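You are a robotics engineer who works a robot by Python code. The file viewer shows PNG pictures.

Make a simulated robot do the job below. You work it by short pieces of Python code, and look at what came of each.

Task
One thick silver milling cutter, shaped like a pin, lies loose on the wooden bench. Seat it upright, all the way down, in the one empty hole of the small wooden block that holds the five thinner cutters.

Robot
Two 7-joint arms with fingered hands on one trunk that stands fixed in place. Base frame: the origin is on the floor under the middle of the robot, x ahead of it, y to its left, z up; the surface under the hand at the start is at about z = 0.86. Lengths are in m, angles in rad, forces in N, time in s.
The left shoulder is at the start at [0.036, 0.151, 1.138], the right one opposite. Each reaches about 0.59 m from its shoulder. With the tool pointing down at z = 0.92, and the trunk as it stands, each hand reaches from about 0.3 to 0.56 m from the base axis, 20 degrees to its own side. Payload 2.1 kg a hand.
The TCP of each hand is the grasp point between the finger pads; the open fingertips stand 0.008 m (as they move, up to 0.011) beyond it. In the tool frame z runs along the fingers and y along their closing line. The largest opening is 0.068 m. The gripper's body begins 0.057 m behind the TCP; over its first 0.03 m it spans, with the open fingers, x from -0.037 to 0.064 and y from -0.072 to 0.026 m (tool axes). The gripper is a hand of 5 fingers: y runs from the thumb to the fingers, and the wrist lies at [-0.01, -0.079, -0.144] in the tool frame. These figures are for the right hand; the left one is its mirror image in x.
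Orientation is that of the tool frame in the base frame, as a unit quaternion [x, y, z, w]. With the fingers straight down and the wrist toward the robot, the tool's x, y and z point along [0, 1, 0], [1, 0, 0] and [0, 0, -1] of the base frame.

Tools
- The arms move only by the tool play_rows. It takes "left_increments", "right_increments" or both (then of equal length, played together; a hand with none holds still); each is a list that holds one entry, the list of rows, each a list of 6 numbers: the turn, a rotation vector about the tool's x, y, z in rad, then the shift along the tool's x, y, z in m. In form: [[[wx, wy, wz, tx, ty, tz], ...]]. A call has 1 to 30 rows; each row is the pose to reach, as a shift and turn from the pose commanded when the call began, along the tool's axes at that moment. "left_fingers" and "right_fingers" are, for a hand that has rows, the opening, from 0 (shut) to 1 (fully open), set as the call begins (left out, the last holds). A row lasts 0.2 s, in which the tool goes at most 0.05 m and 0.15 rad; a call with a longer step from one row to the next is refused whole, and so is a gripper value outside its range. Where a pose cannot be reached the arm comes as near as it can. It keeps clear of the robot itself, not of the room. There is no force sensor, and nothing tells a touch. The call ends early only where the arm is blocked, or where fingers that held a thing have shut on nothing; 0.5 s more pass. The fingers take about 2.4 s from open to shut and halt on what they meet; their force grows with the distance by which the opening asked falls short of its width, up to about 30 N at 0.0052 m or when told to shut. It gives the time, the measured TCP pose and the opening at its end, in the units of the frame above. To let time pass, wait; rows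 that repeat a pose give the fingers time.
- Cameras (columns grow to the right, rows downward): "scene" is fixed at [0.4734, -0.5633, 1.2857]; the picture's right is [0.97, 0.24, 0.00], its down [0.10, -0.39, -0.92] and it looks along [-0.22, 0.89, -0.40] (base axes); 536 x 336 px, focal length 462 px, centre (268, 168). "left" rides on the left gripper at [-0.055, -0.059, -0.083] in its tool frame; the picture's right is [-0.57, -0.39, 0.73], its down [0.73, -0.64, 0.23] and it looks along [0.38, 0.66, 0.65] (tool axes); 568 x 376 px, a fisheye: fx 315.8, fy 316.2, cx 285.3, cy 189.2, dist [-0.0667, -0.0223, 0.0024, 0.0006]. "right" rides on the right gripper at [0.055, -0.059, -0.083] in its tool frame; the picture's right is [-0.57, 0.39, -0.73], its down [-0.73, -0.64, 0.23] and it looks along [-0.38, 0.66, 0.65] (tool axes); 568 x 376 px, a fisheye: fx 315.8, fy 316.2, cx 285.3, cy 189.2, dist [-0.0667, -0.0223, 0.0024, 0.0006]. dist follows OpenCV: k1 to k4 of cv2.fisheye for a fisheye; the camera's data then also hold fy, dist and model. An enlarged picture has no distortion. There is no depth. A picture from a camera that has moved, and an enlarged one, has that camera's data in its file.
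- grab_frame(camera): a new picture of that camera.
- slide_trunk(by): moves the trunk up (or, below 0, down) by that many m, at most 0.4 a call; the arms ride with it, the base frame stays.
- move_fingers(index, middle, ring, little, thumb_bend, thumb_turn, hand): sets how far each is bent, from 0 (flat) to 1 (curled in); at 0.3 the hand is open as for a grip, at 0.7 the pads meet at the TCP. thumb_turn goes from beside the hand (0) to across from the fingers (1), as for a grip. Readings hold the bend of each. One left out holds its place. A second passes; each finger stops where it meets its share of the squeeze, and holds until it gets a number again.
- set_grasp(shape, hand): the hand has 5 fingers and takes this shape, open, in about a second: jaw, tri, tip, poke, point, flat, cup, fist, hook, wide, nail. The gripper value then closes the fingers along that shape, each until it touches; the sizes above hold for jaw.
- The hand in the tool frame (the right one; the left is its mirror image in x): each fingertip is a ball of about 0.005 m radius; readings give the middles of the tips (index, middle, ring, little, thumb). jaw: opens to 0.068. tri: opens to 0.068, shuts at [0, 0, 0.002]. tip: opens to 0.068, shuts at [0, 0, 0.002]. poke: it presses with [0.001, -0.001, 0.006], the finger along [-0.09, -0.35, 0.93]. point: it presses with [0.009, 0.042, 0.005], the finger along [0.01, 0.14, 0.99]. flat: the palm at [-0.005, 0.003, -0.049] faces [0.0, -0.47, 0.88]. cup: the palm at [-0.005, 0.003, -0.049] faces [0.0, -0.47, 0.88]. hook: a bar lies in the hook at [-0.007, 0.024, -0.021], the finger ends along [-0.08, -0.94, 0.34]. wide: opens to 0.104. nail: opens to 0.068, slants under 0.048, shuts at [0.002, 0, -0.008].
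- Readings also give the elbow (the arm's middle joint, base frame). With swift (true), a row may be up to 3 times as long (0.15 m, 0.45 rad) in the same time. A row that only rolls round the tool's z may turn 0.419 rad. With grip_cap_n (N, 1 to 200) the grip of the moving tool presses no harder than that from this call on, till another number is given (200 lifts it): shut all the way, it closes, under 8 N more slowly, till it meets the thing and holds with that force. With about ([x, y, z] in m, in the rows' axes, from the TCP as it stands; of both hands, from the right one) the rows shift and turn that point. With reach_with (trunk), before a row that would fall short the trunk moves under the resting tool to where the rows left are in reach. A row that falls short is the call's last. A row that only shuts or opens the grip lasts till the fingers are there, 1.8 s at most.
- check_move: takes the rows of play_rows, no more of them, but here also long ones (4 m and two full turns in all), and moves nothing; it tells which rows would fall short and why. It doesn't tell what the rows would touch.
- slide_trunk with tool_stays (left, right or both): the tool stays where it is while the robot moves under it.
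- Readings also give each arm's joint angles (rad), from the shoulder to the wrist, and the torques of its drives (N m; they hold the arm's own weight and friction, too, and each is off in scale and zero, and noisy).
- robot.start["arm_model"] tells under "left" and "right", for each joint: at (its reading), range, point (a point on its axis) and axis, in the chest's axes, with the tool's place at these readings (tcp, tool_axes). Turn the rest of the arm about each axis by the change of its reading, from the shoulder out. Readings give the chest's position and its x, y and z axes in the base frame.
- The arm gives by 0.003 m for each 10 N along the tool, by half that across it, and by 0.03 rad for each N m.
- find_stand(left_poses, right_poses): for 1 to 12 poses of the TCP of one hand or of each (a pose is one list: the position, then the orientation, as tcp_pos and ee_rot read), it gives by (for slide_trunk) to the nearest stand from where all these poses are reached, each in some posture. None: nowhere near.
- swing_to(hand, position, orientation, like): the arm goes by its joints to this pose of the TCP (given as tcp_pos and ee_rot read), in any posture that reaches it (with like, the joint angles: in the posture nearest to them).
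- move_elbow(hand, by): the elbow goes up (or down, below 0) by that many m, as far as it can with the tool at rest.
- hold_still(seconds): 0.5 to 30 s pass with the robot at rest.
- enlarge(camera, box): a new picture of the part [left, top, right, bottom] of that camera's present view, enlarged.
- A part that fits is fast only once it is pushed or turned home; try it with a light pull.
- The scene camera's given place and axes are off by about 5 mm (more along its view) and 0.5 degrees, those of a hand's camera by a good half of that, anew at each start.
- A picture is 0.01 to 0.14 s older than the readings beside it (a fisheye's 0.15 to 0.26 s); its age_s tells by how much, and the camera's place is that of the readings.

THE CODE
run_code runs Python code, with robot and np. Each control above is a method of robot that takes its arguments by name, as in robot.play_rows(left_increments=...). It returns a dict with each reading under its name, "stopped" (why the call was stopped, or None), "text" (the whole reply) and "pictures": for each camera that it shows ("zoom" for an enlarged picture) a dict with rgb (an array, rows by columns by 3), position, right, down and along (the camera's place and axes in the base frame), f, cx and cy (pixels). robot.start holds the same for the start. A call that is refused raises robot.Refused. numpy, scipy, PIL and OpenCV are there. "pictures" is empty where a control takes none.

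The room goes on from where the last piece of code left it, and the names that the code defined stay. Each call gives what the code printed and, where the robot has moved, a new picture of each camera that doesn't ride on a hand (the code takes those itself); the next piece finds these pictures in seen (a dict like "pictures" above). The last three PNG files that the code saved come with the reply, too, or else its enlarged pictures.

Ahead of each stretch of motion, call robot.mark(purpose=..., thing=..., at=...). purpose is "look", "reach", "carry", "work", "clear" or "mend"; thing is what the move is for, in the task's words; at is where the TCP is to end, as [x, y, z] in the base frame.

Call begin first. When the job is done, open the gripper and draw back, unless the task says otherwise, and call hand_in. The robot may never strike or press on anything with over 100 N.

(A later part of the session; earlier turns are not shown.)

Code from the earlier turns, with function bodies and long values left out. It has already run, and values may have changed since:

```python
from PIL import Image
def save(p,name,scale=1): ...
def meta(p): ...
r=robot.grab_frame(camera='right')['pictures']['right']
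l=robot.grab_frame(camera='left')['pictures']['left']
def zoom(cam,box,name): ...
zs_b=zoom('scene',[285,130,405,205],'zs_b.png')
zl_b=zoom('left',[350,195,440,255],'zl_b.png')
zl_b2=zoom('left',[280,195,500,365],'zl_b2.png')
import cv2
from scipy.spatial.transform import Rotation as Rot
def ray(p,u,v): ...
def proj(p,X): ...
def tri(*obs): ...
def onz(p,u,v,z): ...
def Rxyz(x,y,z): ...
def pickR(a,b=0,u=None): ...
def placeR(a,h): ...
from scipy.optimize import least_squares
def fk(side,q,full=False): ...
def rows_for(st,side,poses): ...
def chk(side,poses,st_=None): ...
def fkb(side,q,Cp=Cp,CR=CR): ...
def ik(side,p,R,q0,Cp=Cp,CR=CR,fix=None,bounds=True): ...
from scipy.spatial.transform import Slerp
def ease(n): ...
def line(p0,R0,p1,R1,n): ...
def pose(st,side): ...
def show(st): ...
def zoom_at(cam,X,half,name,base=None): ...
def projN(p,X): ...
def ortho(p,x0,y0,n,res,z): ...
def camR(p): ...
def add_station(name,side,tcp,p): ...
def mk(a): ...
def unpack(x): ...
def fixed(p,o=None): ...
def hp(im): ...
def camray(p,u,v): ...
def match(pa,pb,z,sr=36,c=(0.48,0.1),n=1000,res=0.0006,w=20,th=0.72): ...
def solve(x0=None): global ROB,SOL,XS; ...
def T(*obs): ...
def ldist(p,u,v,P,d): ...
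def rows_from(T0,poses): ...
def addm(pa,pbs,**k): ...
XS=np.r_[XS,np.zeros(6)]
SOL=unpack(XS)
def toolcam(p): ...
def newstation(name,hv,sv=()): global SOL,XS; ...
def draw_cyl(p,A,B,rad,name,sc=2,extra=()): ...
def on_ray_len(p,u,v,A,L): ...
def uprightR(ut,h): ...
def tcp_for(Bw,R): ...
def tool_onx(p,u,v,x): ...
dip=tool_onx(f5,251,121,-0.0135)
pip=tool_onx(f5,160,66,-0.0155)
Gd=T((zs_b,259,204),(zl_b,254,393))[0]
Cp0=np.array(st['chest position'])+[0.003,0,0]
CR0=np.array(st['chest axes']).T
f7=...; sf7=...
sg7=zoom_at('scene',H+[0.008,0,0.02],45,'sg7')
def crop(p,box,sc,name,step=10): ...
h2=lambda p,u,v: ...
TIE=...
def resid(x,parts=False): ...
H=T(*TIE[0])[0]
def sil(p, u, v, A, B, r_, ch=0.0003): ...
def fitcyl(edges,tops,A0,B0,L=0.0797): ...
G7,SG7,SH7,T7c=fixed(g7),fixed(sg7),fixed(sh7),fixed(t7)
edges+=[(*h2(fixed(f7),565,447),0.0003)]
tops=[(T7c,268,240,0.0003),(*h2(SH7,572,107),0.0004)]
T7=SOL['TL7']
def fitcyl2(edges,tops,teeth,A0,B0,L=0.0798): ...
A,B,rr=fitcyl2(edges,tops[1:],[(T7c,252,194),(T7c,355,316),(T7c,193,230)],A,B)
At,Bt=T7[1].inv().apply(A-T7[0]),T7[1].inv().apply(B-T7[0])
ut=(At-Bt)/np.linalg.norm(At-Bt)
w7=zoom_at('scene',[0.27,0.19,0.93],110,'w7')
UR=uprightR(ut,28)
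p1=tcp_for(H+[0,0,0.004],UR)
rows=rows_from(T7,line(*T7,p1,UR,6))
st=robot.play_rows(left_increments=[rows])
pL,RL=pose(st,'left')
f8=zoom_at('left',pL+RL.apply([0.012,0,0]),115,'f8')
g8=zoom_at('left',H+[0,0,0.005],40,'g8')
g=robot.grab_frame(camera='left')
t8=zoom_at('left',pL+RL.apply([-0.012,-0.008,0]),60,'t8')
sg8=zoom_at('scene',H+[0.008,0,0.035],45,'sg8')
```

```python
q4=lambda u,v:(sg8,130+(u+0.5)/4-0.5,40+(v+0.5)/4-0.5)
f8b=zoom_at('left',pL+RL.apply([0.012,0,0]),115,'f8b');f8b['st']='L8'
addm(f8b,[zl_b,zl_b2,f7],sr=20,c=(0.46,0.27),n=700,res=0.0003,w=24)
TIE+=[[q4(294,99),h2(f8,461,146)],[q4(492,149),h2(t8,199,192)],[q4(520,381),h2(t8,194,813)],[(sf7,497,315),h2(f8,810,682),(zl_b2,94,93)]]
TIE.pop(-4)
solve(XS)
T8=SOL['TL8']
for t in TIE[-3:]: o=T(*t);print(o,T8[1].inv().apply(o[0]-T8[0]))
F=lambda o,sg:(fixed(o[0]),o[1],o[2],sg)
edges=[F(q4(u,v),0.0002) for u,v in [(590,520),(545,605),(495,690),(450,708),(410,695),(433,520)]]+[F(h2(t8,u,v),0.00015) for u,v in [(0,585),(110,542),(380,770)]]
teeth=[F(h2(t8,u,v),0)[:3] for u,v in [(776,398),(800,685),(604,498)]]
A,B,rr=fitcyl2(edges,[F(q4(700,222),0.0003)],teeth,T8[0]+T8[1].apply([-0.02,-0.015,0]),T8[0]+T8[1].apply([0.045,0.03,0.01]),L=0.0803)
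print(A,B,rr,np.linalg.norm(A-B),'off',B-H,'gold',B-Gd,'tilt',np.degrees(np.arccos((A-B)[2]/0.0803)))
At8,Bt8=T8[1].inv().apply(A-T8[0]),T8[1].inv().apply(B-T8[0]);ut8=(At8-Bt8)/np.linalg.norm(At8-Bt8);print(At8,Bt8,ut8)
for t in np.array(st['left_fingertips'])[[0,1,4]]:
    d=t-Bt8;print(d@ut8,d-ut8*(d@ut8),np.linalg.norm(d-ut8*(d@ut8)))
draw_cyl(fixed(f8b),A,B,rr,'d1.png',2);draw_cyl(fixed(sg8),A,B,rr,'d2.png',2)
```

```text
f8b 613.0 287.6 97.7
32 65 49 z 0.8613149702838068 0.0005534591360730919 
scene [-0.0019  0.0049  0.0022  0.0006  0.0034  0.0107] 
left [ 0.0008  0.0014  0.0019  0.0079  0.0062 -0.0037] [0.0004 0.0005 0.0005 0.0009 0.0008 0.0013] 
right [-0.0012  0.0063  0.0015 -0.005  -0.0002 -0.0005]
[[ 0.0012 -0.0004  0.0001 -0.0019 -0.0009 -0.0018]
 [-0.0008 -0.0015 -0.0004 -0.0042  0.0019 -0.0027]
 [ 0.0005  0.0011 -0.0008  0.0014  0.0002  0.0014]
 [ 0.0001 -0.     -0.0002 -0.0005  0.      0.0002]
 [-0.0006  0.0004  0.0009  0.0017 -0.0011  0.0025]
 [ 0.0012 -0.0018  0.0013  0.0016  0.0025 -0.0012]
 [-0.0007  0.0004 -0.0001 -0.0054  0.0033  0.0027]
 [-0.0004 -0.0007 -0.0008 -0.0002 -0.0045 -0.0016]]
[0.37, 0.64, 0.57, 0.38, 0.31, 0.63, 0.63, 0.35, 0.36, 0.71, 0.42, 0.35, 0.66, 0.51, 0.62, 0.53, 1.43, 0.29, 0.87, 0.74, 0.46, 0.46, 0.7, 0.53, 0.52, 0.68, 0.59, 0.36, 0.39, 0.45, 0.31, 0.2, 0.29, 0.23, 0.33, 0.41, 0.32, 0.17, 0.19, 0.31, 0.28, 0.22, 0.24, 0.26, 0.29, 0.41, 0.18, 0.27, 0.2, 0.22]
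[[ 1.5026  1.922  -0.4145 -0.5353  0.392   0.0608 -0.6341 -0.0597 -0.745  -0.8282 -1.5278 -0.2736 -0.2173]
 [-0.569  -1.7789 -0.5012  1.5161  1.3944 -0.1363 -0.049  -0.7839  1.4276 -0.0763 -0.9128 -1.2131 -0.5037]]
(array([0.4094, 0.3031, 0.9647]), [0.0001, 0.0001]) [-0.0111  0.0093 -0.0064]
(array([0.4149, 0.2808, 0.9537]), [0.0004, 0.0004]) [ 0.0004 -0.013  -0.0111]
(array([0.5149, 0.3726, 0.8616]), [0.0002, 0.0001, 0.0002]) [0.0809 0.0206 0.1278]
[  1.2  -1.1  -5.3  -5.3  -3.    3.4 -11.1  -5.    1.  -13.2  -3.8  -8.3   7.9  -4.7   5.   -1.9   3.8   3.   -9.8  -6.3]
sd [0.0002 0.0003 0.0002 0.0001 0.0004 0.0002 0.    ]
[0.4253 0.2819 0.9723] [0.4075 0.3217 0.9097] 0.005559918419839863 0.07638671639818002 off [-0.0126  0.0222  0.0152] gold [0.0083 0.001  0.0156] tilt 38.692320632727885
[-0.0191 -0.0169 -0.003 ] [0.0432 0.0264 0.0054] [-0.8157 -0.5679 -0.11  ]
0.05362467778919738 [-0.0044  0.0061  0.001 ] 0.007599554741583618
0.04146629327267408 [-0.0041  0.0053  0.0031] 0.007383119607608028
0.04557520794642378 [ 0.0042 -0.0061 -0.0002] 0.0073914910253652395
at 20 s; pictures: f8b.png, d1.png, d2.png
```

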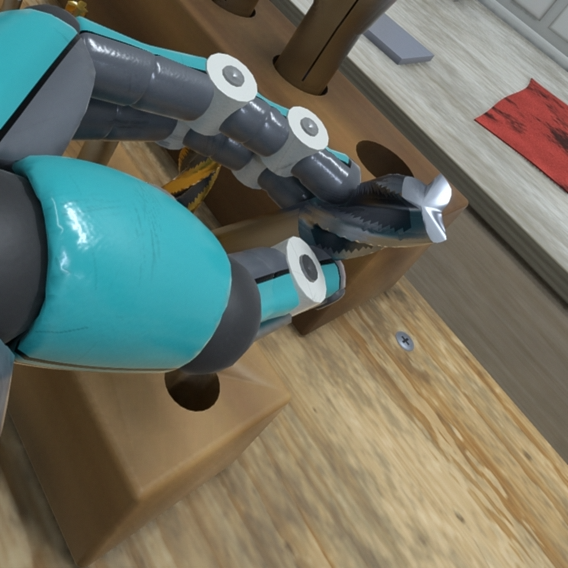

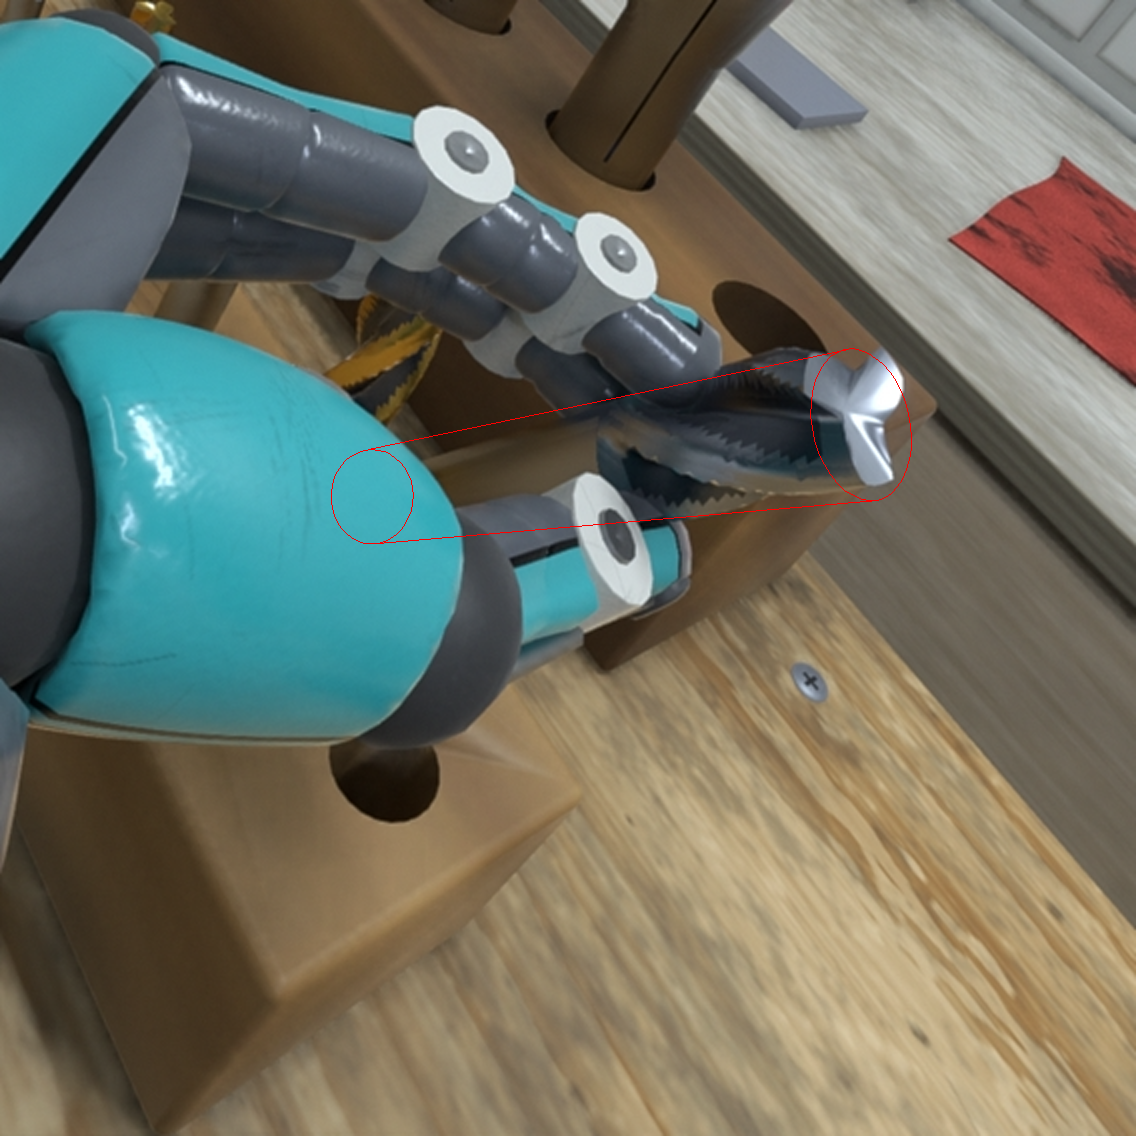

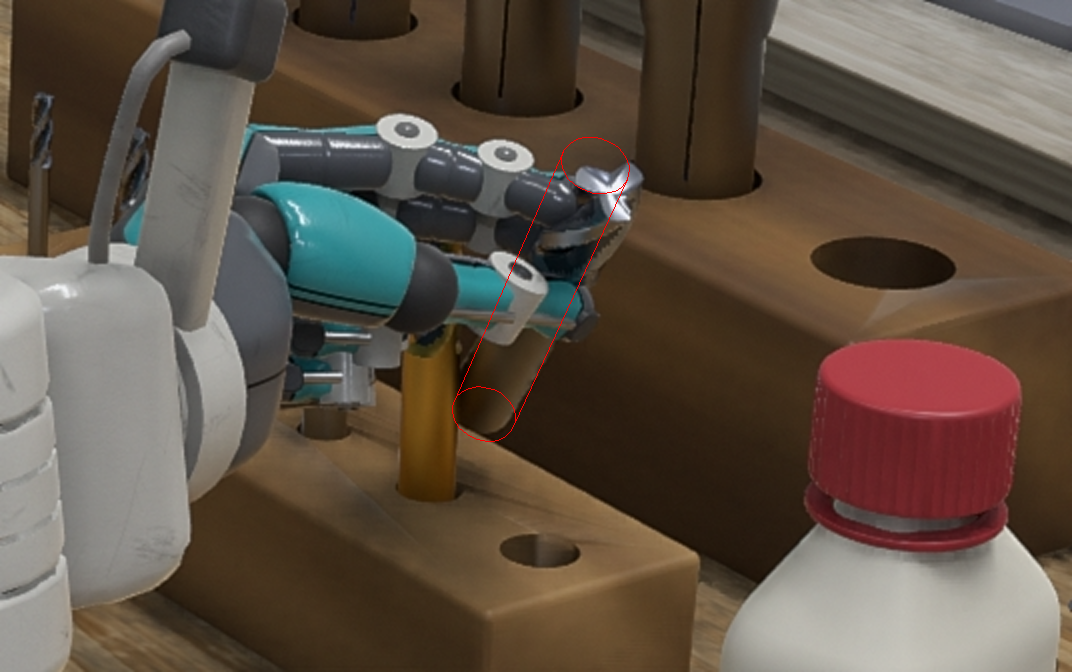

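```python
o=T(q4(700,222),h2(t8,700,538));print(o);A=o[0]
B=on_ray_len(fixed(sg8),*q4(450,650)[1:],A,0.0803);print(B)
def fitcyl3(edges,tops,teeth,A0,B0,L=0.0803):
    x0=np.r_[A0,B0,0.006]
    def f(y):
        x=x0+(y-10)*1e-3
        A,B,r_=x[:3],x[3:6],x[6];ax=(A-B)/np.linalg.norm(A-B)
        e=[sil(p,u,v,A,B,r_)/sg for p,u,v,sg in edges]
        for p,u,v,sg in tops:
            o,d=ray(p,u,v);e+=list(np.cross(A-o,d)/sg)
        if teeth:
            X=[]
            for p,u,v in teeth:
                o,d=ray(p,u,v);X.append(o+d*((A-o)@ax)/(d@ax)-A)
            e+=[(np.linalg.norm(q)-r_)/0.00015 for q in X]+list(np.mean(X,0)/0.00025)
        return np.r_[e,(np.linalg.norm(A-B)-L)/0.0004,(r_-0.006)/0.00007]
    o=least_squares(f,np.full(7,10.),diff_step=1e-3,loss='soft_l1');print(np.round(o.fun,1));x=x0+(o.x-10)*1e-3
    return x[:3],x[3:6],x[6]
A,B,rr=fitcyl3(edges,[F(q4(700,222),0.0003)],teeth,A,B)
print(A,B,rr,np.linalg.norm(A-B),'off',B-H,'gold',B-Gd,'tilt',np.degrees(np.arccos((A-B)[2]/0.0803)))
At8,Bt8=T8[1].inv().apply(A-T8[0]),T8[1].inv().apply(B-T8[0]);ut8=(At8-Bt8)/np.linalg.norm(At8-Bt8);print(At8,Bt8,ut8)
sg8b=zoom_at('scene',H+[0.008,0,0.035],45,'sg8b');sg8b['st']='S'
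draw_cyl(fixed(f8b),A,B,rr,'d1.png',2);draw_cyl(fixed(sg8b),A,B,rr,'d2.png',2)
```

```text
(array([0.4281, 0.2888, 0.9671]), [0.0015, 0.0015])
[0.4065 0.3355 0.9054]
[  0.4  -0.8  -3.1  -0.7   0.1  -0.2  -7.2  -3.7  -0.  -15.2  -2.9  -5.6   3.9  -0.4   5.6  -0.3   0.6   0.4 -30.8  -1.4]
[0.4261 0.2844 0.972 ] [0.4077 0.3144 0.9139] 0.005900159607608073 0.06797090782061162 off [-0.0124  0.0149  0.0194] gold [ 0.0085 -0.0064  0.0198] tilt 43.58495081909854
[-0.0189 -0.0151 -0.0012] [0.0393 0.0199 0.0018] [-0.8567 -0.514  -0.0431]
sg8b 2720.9 -227.2 200.4
at 20 s; pictures: sg8b.png, d1.png, d2.png
```

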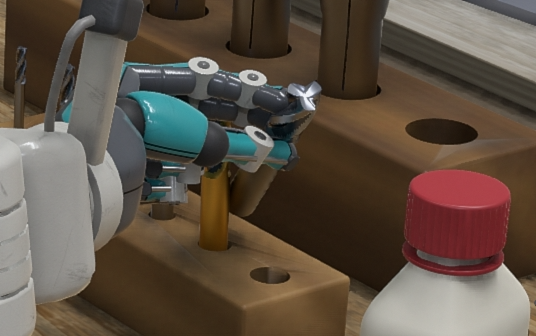

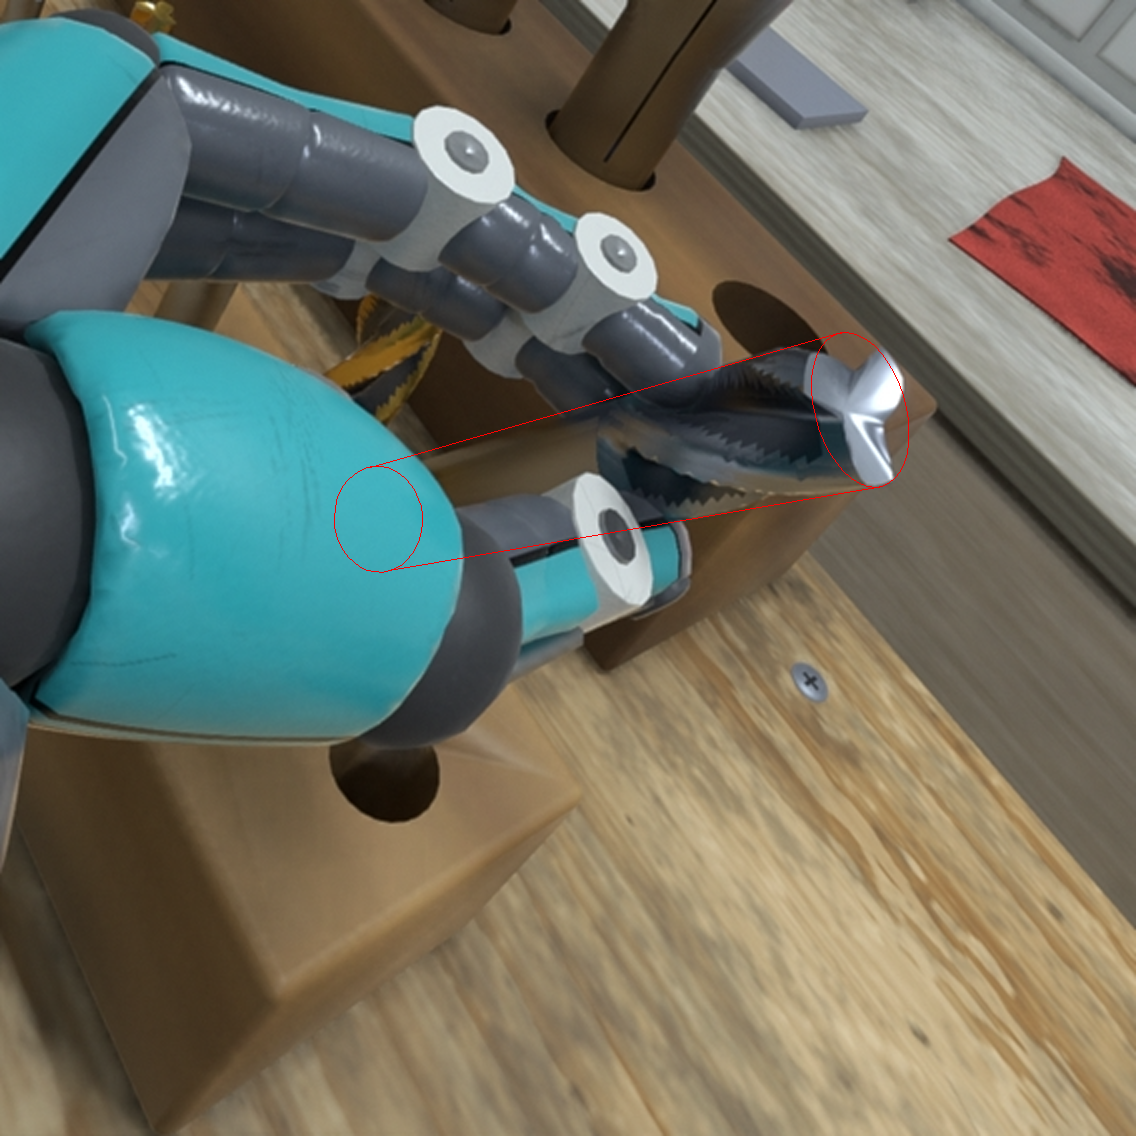

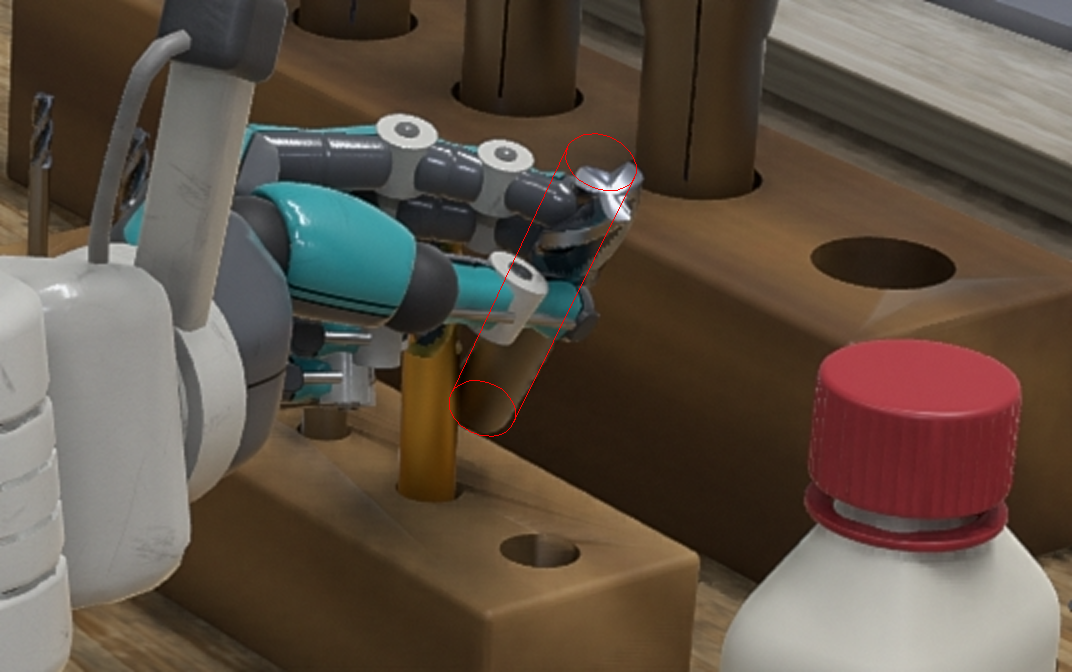

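```python
robot.mark(purpose='mend',thing='thick silver milling cutter',at=[float(v) for v in T8[0]+[0,0,0.01]])
rows=rows_from(T8,[(T8[0]+np.array([0,0,z]),T8[1]) for z in (0.006,0.01,0.01)])
st=robot.play_rows(left_increments=[rows],grip_cap_n=9);show(st)
def look(n,zc=0.035):
    global pL,RL
    pL,RL=pose(st,'left')
    f=zoom_at('left',pL+RL.apply([0.012,0,0]),115,'f%d'%n);sg=zoom_at('scene',H+[0.008,0,zc],45,'sg%d'%n)
    save(f,'f%d.png'%n,2);save(sg,'sg%d.png'%n,2);return f,sg
f9,sg9=look(9,0.045)
```

```text
stopped None t 21.5
left_tcp_pos [0.4191, 0.2987, 0.9629]
left_ee_rot [-0.18, 0.716, 0.165, 0.654]
left_width 0.0009
left_bend [0.72, 0.75, 1.0, 1.0, 0.79, 1.0]
left_fingertips [[-0.0049, 0.0021, 0.0005], [0.007, -0.0045, -0.0032], [0.0154, -0.0033, -0.0434], [0.0237, -0.0034, -0.0461], [0.0003, 0.0042, -0.0023]]
left_joint angles [0.396, 0.248, -0.234, 1.541, -1.14, -1.386, 2.84]
left_joint torques [4.06, 0.77, 0.46, 1.95, -0.3, 0.05, -0.04]
left_elbow [0.1267, 0.1979, 0.9459]
right_tcp_pos [0.3095, -0.2721, 1.1896]
chest position [0.0209, -0.0016, 1.1397]
chest axes [[0.9972, 0.0001, -0.075], [0.0, 1.0, 0.0009], [0.075, -0.0009, 0.9972]]
trunk travel left (down, up) [-0.379, 0.525]
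f9 613.0 281.9 97.8
sg9 2748.9 -232.3 227.6
at 22 s; pictures: scene, f9.png, sg9.png
```

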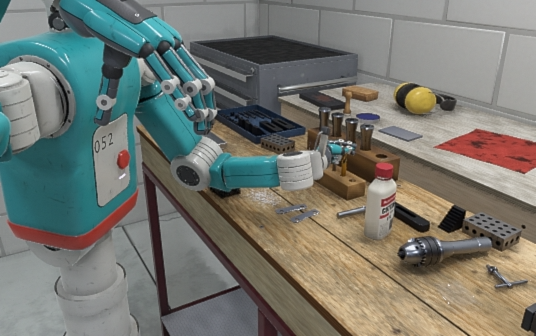

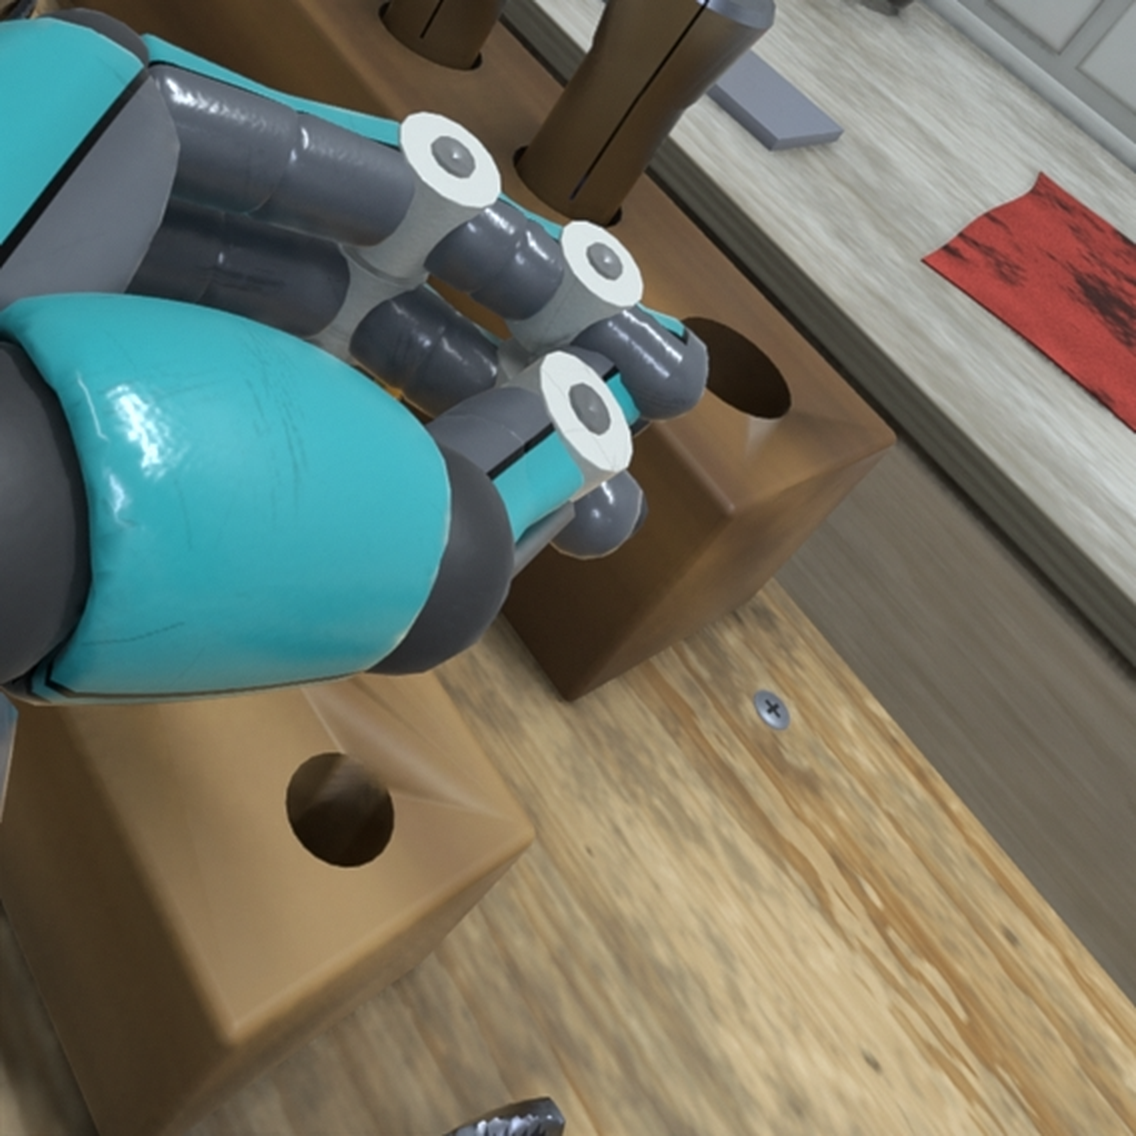

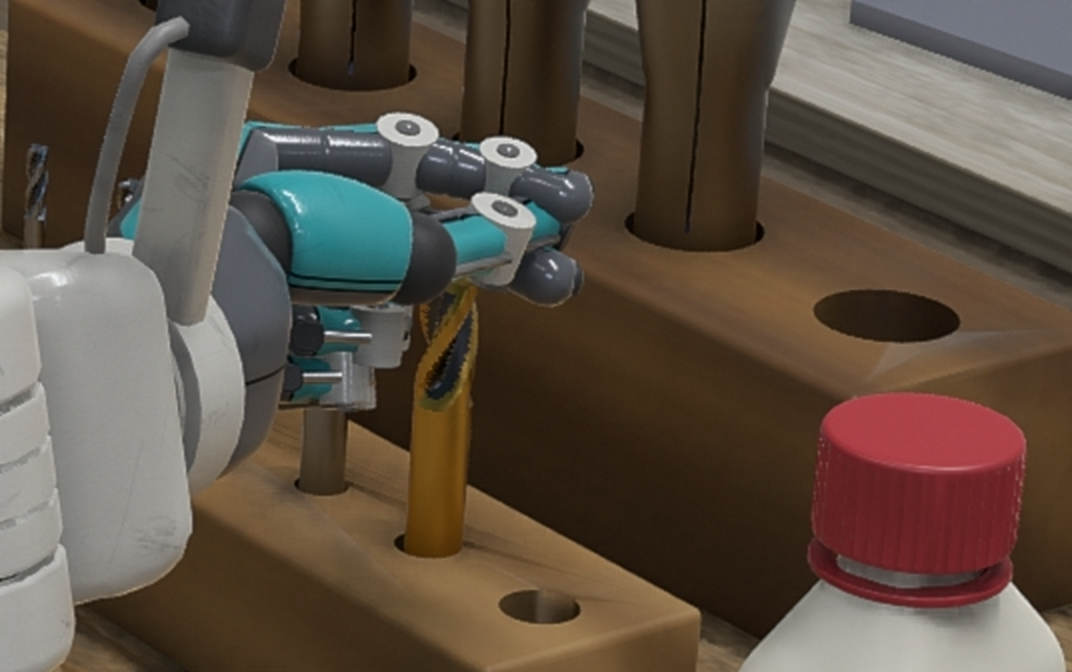

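```python
z_a=zoom_at('scene',[0.45,0.21,0.87],60,'z_a')
st=robot.hold_still(seconds=1.0);print(st['clock'])
z_b=zoom_at('scene',[0.45,0.21,0.87],60,'z_b');save(z_b,'z_b.png',2)
l9=robot.grab_frame(camera='left')['pictures']['left'];save(l9,'l9.png',2)
```

```text
z_a 2040.7 -125.5 -22.1
23.9
z_b 2040.7 -125.5 -22.1
at 24 s; pictures: scene, z_a.png, z_b.png, l9.png
```

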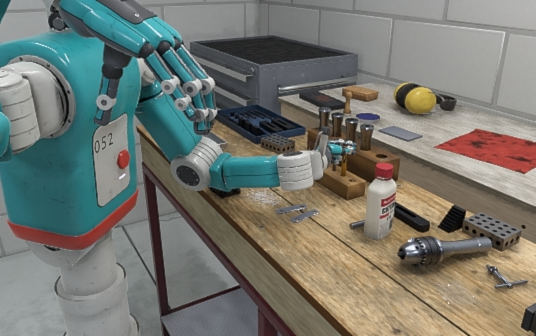

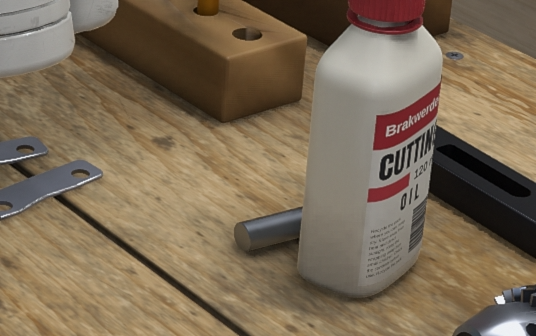

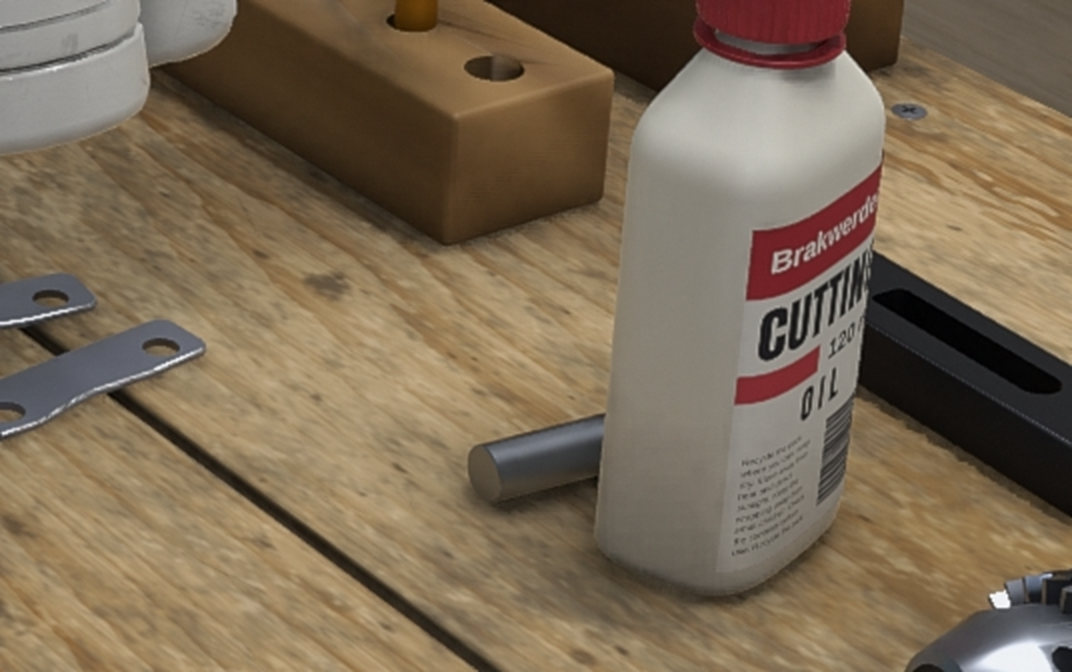

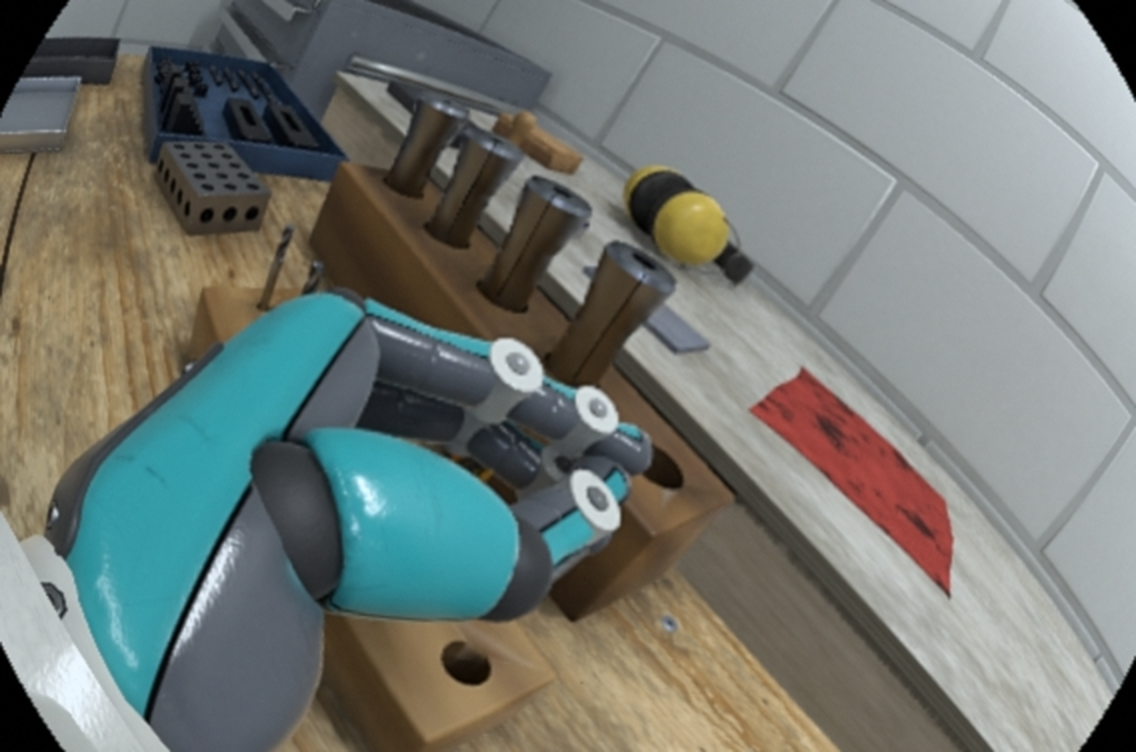

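```python
z_b['st']='S';sg9['st']='S';ZB=fixed(z_b);zt=SOL['z']
Bc=onz(*h2(ZB,484,473),zt+0.006);Bm=onz(*h2(ZB,602,444),zt+0.006);print(Bc,Bm,np.degrees(np.arctan2(*(Bm-Bc)[[1,0]])))
nt=lambda X:np.array([(X[0]+X[1])*0.70711,(X[1]-X[0])*0.70711,X[2]])
print('cutter n,t',nt(Bc),nt(Bm))
for uv in [(596,535),(606,560),(640,577),(690,593),(720,596),(755,590),(800,566),(835,530),(842,505)]: print(uv,nt(onz(*h2(ZB,*uv),zt+0.001)))
print('cap',nt(T((zs_b,444,161),(r,50.5,101),(l,401,70.5))[0]),nt(onz(*h2(fixed(sg9),922,431),0.989)),nt(onz(*h2(fixed(sg7),931,293),0.989)))
print('hole',H,onz(*h2(ZB,494,68),H[2]),nt(H))
print('clamp',[nt(onz(fixed(l),u/2,v/2,zt+0.014)) for u,v in ((763,330),(795,332),(770,203),(797,205))])
print('keys',[nt(onz(*h2(ZB,u,v),zt+0.002)) for u,v in ((205,345),(165,320),(97,298))])
```

```text
[0.4322 0.1653 0.8673] [0.4543 0.1829 0.8673] 38.427597210450664
cutter n,t [ 0.4225 -0.1887  0.8673] [ 0.4505 -0.1919  0.8673]
(596, 535) [ 0.4319 -0.2121  0.8623]
(606, 560) [ 0.4274 -0.2202  0.8623]
(640, 577) [ 0.4289 -0.2283  0.8623]
(690, 593) [ 0.4333 -0.2376  0.8623]
(720, 596) [ 0.4375 -0.2413  0.8623]
(755, 590) [ 0.4448 -0.2431  0.8623]
(800, 566) [ 0.4584 -0.2411  0.8623]
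(835, 530) [ 0.4738 -0.2347  0.8623]
(842, 505) [ 0.4818 -0.2284  0.8623]
cap [ 0.4547 -0.2222  0.9888] [ 0.4548 -0.2215  0.989 ] [ 0.4553 -0.2212  0.989 ]
hole [0.42   0.2995 0.8944] [0.4199 0.3006 0.8944] [ 0.5088 -0.0852  0.8944]
clamp [array([ 0.5454, -0.1648,  0.8753]), array([ 0.5202, -0.1608,  0.8753]), array([ 0.5411, -0.2612,  0.8753]), array([ 0.5183, -0.2544,  0.8753])]
keys [array([ 0.4102, -0.1114,  0.8633]), array([ 0.4094, -0.0979,  0.8633]), array([ 0.4024, -0.0821,  0.8633])]
at 24 s; pictures: none, as the robot has not moved
```

```python
def xy(n,t,z): return np.array([(n-t)*0.70711,(n+t)*0.70711,z])
def downR(phi,a=0,b=0):
    ph=np.radians(phi);return pickR(a,b,np.array([np.sin(ph),-np.cos(ph),0]))
from scipy.spatial.transform import RotationSpline
from scipy.interpolate import CubicSpline
T0=pose(st,'left');R1=downR(-48);p1=xy(0.418,-0.175,0.945)-R1.apply([-0.004,0.038,0])
ts=[0,0.2,0.55,0.8,1]
Ps=CubicSpline(ts,[T0[0],[0.40,0.275,1.025],[0.37,0.21,1.03],[0.38,0.195,0.99],p1],bc_type='natural')
Rm=downR(35);sl=Slerp([0,1],Rot.concatenate([T0[1],Rm]))
Rs=RotationSpline(ts,Rot.concatenate([T0[1],sl(0.27),Rm,downR(-14),R1]))
N=30;tt=np.arange(1,N+1)/N;tt=0.8*tt+0.2*(3*tt**2-2*tt**3)
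P=[(Ps(t),Rs(t)) for t in tt];rows=rows_from(T0,P)
print(max((P[i][1].inv()*P[i+1][1]).magnitude() for i in range(N-1)))
for p,R in P[::3]+[P[-1]]: print(nt(p),nt(p+R.apply([0.035,0.02,-0.03])),nt(p+R.apply([0.01,-0.079,-0.144])),nt(p+R.apply([-0.055,-0.059,-0.083])))
print(robot.check_move(left_increments=[rows])['text'])
for a in (0,8):
    Rg=downR(-52,a)
    print(robot.check_move(left_increments=[rows_from(T0,P[2::3]+[(xy(0.43,-0.165,0.87),R1),(xy(0.492,-0.155,0.869),Rg),(xy(0.43,-0.15,0.94),Rg),(H+[0,0,0.1],downR(0)),(H+[0,0,0.035],downR(0))])])['text'][:300])
```

```text
0.16466000071716205
[ 0.5039 -0.0853  0.9727] [ 0.4784 -0.054   0.9428] [ 0.3418 -0.1129  0.9788] [ 0.4129 -0.1187  1.0359]
[ 0.4913 -0.0862  1.0029] [ 0.4682 -0.0477  0.9804] [ 0.3279 -0.0938  1.0203] [ 0.4015 -0.1174  1.0689]
[ 0.4746 -0.0889  1.0278] [ 0.456  -0.0436  1.0167] [ 0.3155 -0.076   1.068 ] [ 0.3892 -0.1198  1.0996]
[ 0.4527 -0.0947  1.0403] [ 0.4437 -0.0456  1.0465] [ 0.3121 -0.0676  1.1214] [ 0.3778 -0.131   1.1207]
[ 0.4297 -0.1028  1.0405] [ 0.437  -0.0583  1.0627] [ 0.3214 -0.0762  1.1614] [ 0.3641 -0.1479  1.1245]
[ 0.4117 -0.112   1.0315] [ 0.4358 -0.0794  1.0612] [ 0.333  -0.089   1.1742] [ 0.345  -0.1572  1.1146]
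[ 0.4036 -0.1209  1.0173] [ 0.4386 -0.1015  1.0476] [ 0.3425 -0.0828  1.1652] [ 0.3274 -0.1457  1.1008]
[ 0.4042 -0.1282  0.9994] [ 0.444  -0.1215  1.0294] [ 0.3615 -0.0645  1.145 ] [ 0.3245 -0.1204  1.083 ]
[ 0.4102 -0.133   0.9791] [ 0.4501 -0.1383  1.0091] [ 0.3901 -0.0546  1.1223] [ 0.3372 -0.0979  1.0617]
[ 0.4184 -0.1359  0.9581] [ 0.4554 -0.1518  0.9882] [ 0.4197 -0.0557  1.1018] [ 0.3573 -0.083   1.041 ]
[ 0.424  -0.1373  0.945 ] [ 0.4579 -0.1591  0.975 ] [ 0.4381 -0.0589  1.089 ] [ 0.3722 -0.0755  1.028 ]
every row is in reach
left fingertips at the last pose, as now bent (base frame): [[0.394, 0.194, 0.941], [0.398, 0.208, 0.946], [0.406, 0.216, 0.984], [0.411, 0.221, 0.988], [0.396, 0.2, 0.946]]
left hand would fall short: row 12 (row 12: the arm is stretched; short by 0.006 m and 0.0 rad; another posture of the arm reaches the last pose; with reach_with the robot looks for a place from which the rows are in reach)
left fingertips at the last pose, as now bent (base frame): [[0.424, 0.292, 
every row is in reach
left fingertips at the last pose, as now bent (base frame): [[0.424, 0.292, 0.926], [0.416, 0.305, 0.931], [0.415, 0.316, 0.969], [0.415, 0.323, 0.973], [0.421, 0.298, 0.931]]
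at 24 s; pictures: scene
```

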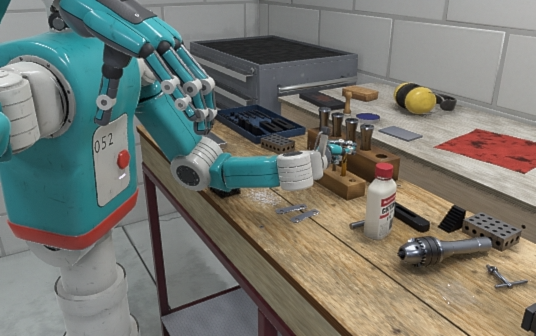

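```python
def resample(Pf,Rf,N,k=0.25,wr=0.2):
    t=np.linspace(0,1,401);p=Pf(t);R=Rf(t)
    d=np.hypot(np.linalg.norm(np.diff(p,axis=0),axis=1),wr*(R[:-1].inv()*R[1:]).magnitude());S=np.r_[0,np.cumsum(d)];S/=S[-1]
    u=np.arange(1,N+1)/N;u=(1-k)*u+k*(3*u**2-2*u**3)
    return [(Pf(x),Rf(x)) for x in np.interp(u,S,t)]
P=resample(Ps,Rs,30,0.4);rows=rows_from(T0,P)
print(max((P[i][1].inv()*P[i+1][1]).magnitude() for i in range(N-1)))
robot.mark(purpose='mend',thing='thick silver milling cutter',at=[float(v) for v in xy(0.428,-0.165,0.87)])
st=robot.play_rows(left_increments=[rows]);print(st['stopped'])
if st['stopped'] is None: st=robot.set_grasp(shape='tip',hand='left')
show(st)
f10=zoom_at('left',xy(0.455,-0.19,0.88),110,'f10');save(f10,'f10.png',2)
s10=zoom_at('scene',xy(0.43,-0.19,0.90),70,'s10');save(s10,'s10.png',2)
newstation('L10',[f10],[s10])
```

```text
0.1431703466481973
stopped in row 8 (left hand): the held thing left the tool; the commanded pose is now the measured one
stopped stopped in row 8 (left hand): the held thing left the tool; the commanded pose is now the measured one t 25.9
left_tcp_pos [0.3951, 0.2669, 1.0331]
left_ee_rot [0.056, 0.877, 0.119, 0.462]
left_width 0.0
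left_bend [0.7, 0.74, 0.96, 0.97, 0.75, 1.0]
left_fingertips [[-0.0061, 0.0018, 0.0033], [0.0057, -0.0048, 0.0001], [0.0174, -0.0049, -0.0384], [0.0246, -0.0056, -0.0417], [-0.0018, -0.0009, 0.0002]]
left_joint angles [0.403, 0.454, -0.183, 2.185, -0.539, -1.634, 1.778]
left_joint torques [3.23, 2.08, 1.19, 1.57, -0.16, 0.27, -0.07]
left_elbow [0.122, 0.241, 0.9595]
right_tcp_pos [0.3095, -0.2719, 1.1896]
chest position [0.0207, -0.0014, 1.1398]
chest axes [[0.9972, 0.0001, -0.0748], [0.0, 1.0, 0.0008], [0.0748, -0.0007, 0.9972]]
trunk travel left (down, up) [-0.379, 0.525]
f10 382.7 -34.0 85.5
s10 1762.4 -45.1 22.9
at 26 s; pictures: scene, f10.png, s10.png
```

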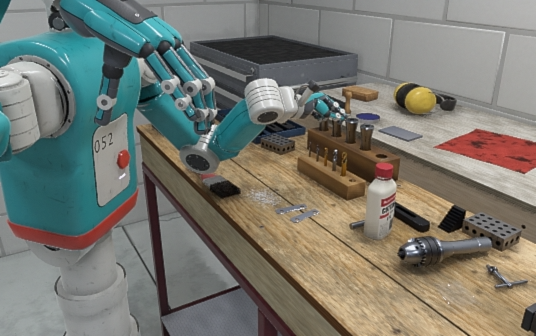

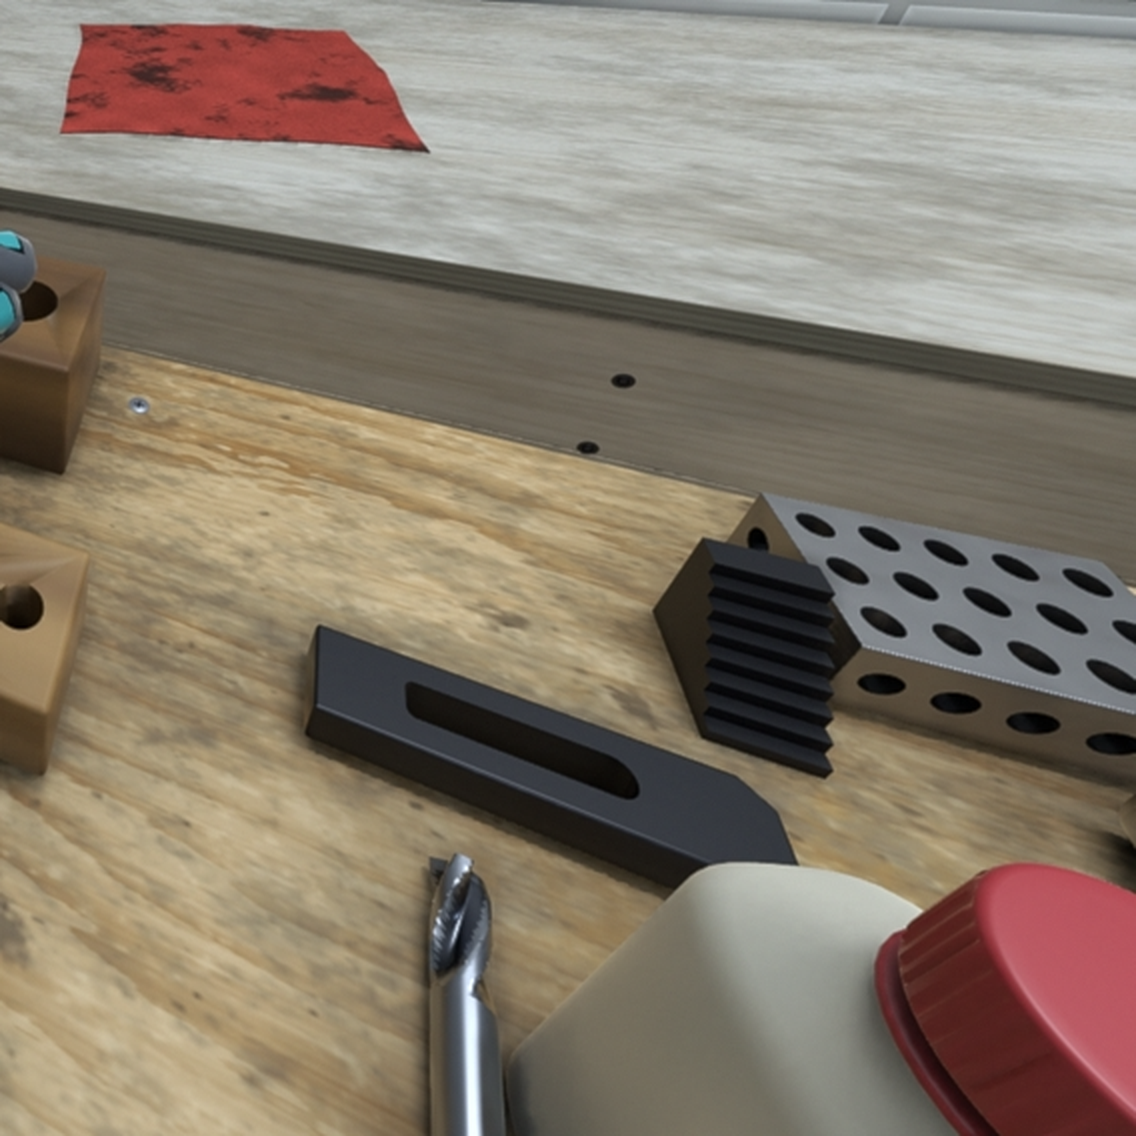

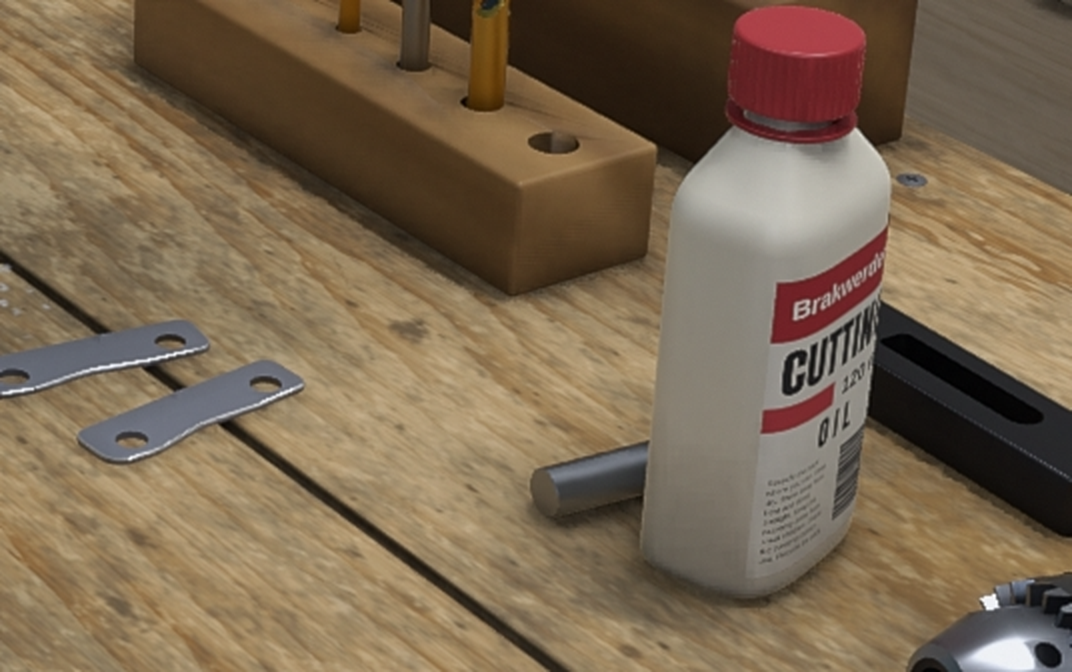

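```python
g10=zoom_at('left',xy(0.43,-0.195,0.865),50,'g10');g10['st']='L10';save(g10,'g10.png',2)
for pa in (f10,g10): addm(pa,[zl_b2,s10,f7,f8b],sr=20,c=(0.46,0.23),n=900,res=0.0003,w=24)
solve(XS)
def ortho_nt(p,n0,t0,N,res,z,grid=0.01):
    ns=n0-(np.arange(N)-(N-1)/2)*res;ts_=t0-(np.arange(N)-(N-1)/2)*res
    Tt,Nn=np.meshgrid(ts_,ns);X=np.stack([(Nn-Tt)*0.70711,(Nn+Tt)*0.70711,np.full((N,N),z)],-1);uv=projN(p,X).astype(np.float32)
    im=cv2.remap(np.asarray(p['rgb']).astype(np.uint8),uv[...,0],uv[...,1],cv2.INTER_LINEAR)
    for n in np.arange(np.ceil(ns[-1]/grid),ns[0]/grid)*grid:
        i=int(round((n0-n)/res+(N-1)/2));cv2.putText(im,'%.2f'%n,(0,i),0,0.4,(0,0,255))
        for t in np.arange(np.ceil(ts_[-1]/grid),ts_[0]/grid)*grid:
            j=int(round((t0-t)/res+(N-1)/2));cv2.circle(im,(j,i),1,(0,0,255),-1);cv2.putText(im,'%.2f'%-t,(j-12,12),0,0.35,(0,0,255))
    return im
Image.fromarray(np.hstack([ortho_nt(fixed(p),0.46,-0.19,600,0.00025,0.8673) for p in (f10,g10)])).save('o.png')
Image.fromarray(np.hstack([ortho_nt(fixed(p),0.46,-0.19,600,0.00025,0.863) for p in (l,r)])).save('o2.png')
```

```text
g10 1001.9 -256.0 -291.6
153 72 47 74 79 30 16 39 z 0.8612053611896124 0.0005398858748405859 
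scene [-0.0026  0.0048  0.0021  0.0008  0.0035  0.0095] 
left [ 0.0009  0.0013  0.0021  0.0068  0.0064 -0.0033] [0.0004 0.0005 0.0005 0.0009 0.0008 0.0012] 
right [-0.0012  0.0062  0.0015 -0.0052  0.0001  0.0004]
[[ 0.0012 -0.0003  0.0002 -0.0017  0.     -0.0023]
 [-0.0009 -0.0015 -0.0004 -0.005   0.0023 -0.0033]
 [ 0.0004  0.0011 -0.0008  0.0005  0.0007  0.0008]
 [ 0.     -0.     -0.0002 -0.0005 -0.     -0.    ]
 [-0.0007  0.0004  0.0009  0.0011 -0.0006  0.0019]
 [ 0.0011 -0.0018  0.0013  0.0015  0.0029 -0.0018]
 [-0.0004  0.0005 -0.     -0.0052  0.0031  0.0014]
 [-0.0002 -0.0007 -0.0005 -0.0007 -0.0043 -0.0025]
 [-0.0006 -0.0005  0.0003 -0.0014 -0.0021  0.0051]]
[0.37, 0.64, 0.59, 0.42, 0.36, 0.64, 0.64, 0.38, 0.37, 0.71, 0.42, 0.35, 0.64, 0.53, 0.61, 0.54, 1.46, 0.32, 0.88, 0.73, 0.5, 0.47, 0.7, 0.35, 0.53, 0.68, 0.57, 0.37, 0.4, 0.44, 0.33, 0.21, 0.3, 0.23, 0.3, 0.41, 0.31, 0.17, 0.19, 0.29, 0.3, 0.22, 0.26, 0.27, 0.28, 0.44, 0.19, 0.3, 0.17, 0.21, 0.18, 0.27, 0.23, 0.27, 0.26, 0.25, 0.26, 0.25]
[[ 1.4714  1.8915 -0.444  -0.4988  0.4219  0.1172 -0.5858 -0.1964 -0.7778 -0.8589 -1.4563 -0.2096 -0.1438]
 [-0.7277 -1.9122 -0.5778  1.4807  1.3687 -0.1892 -0.02   -0.8451  1.2914 -0.1888 -0.9239 -1.2164 -0.5241]]
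at 26 s; pictures: g10.png, o.png, o2.png
```

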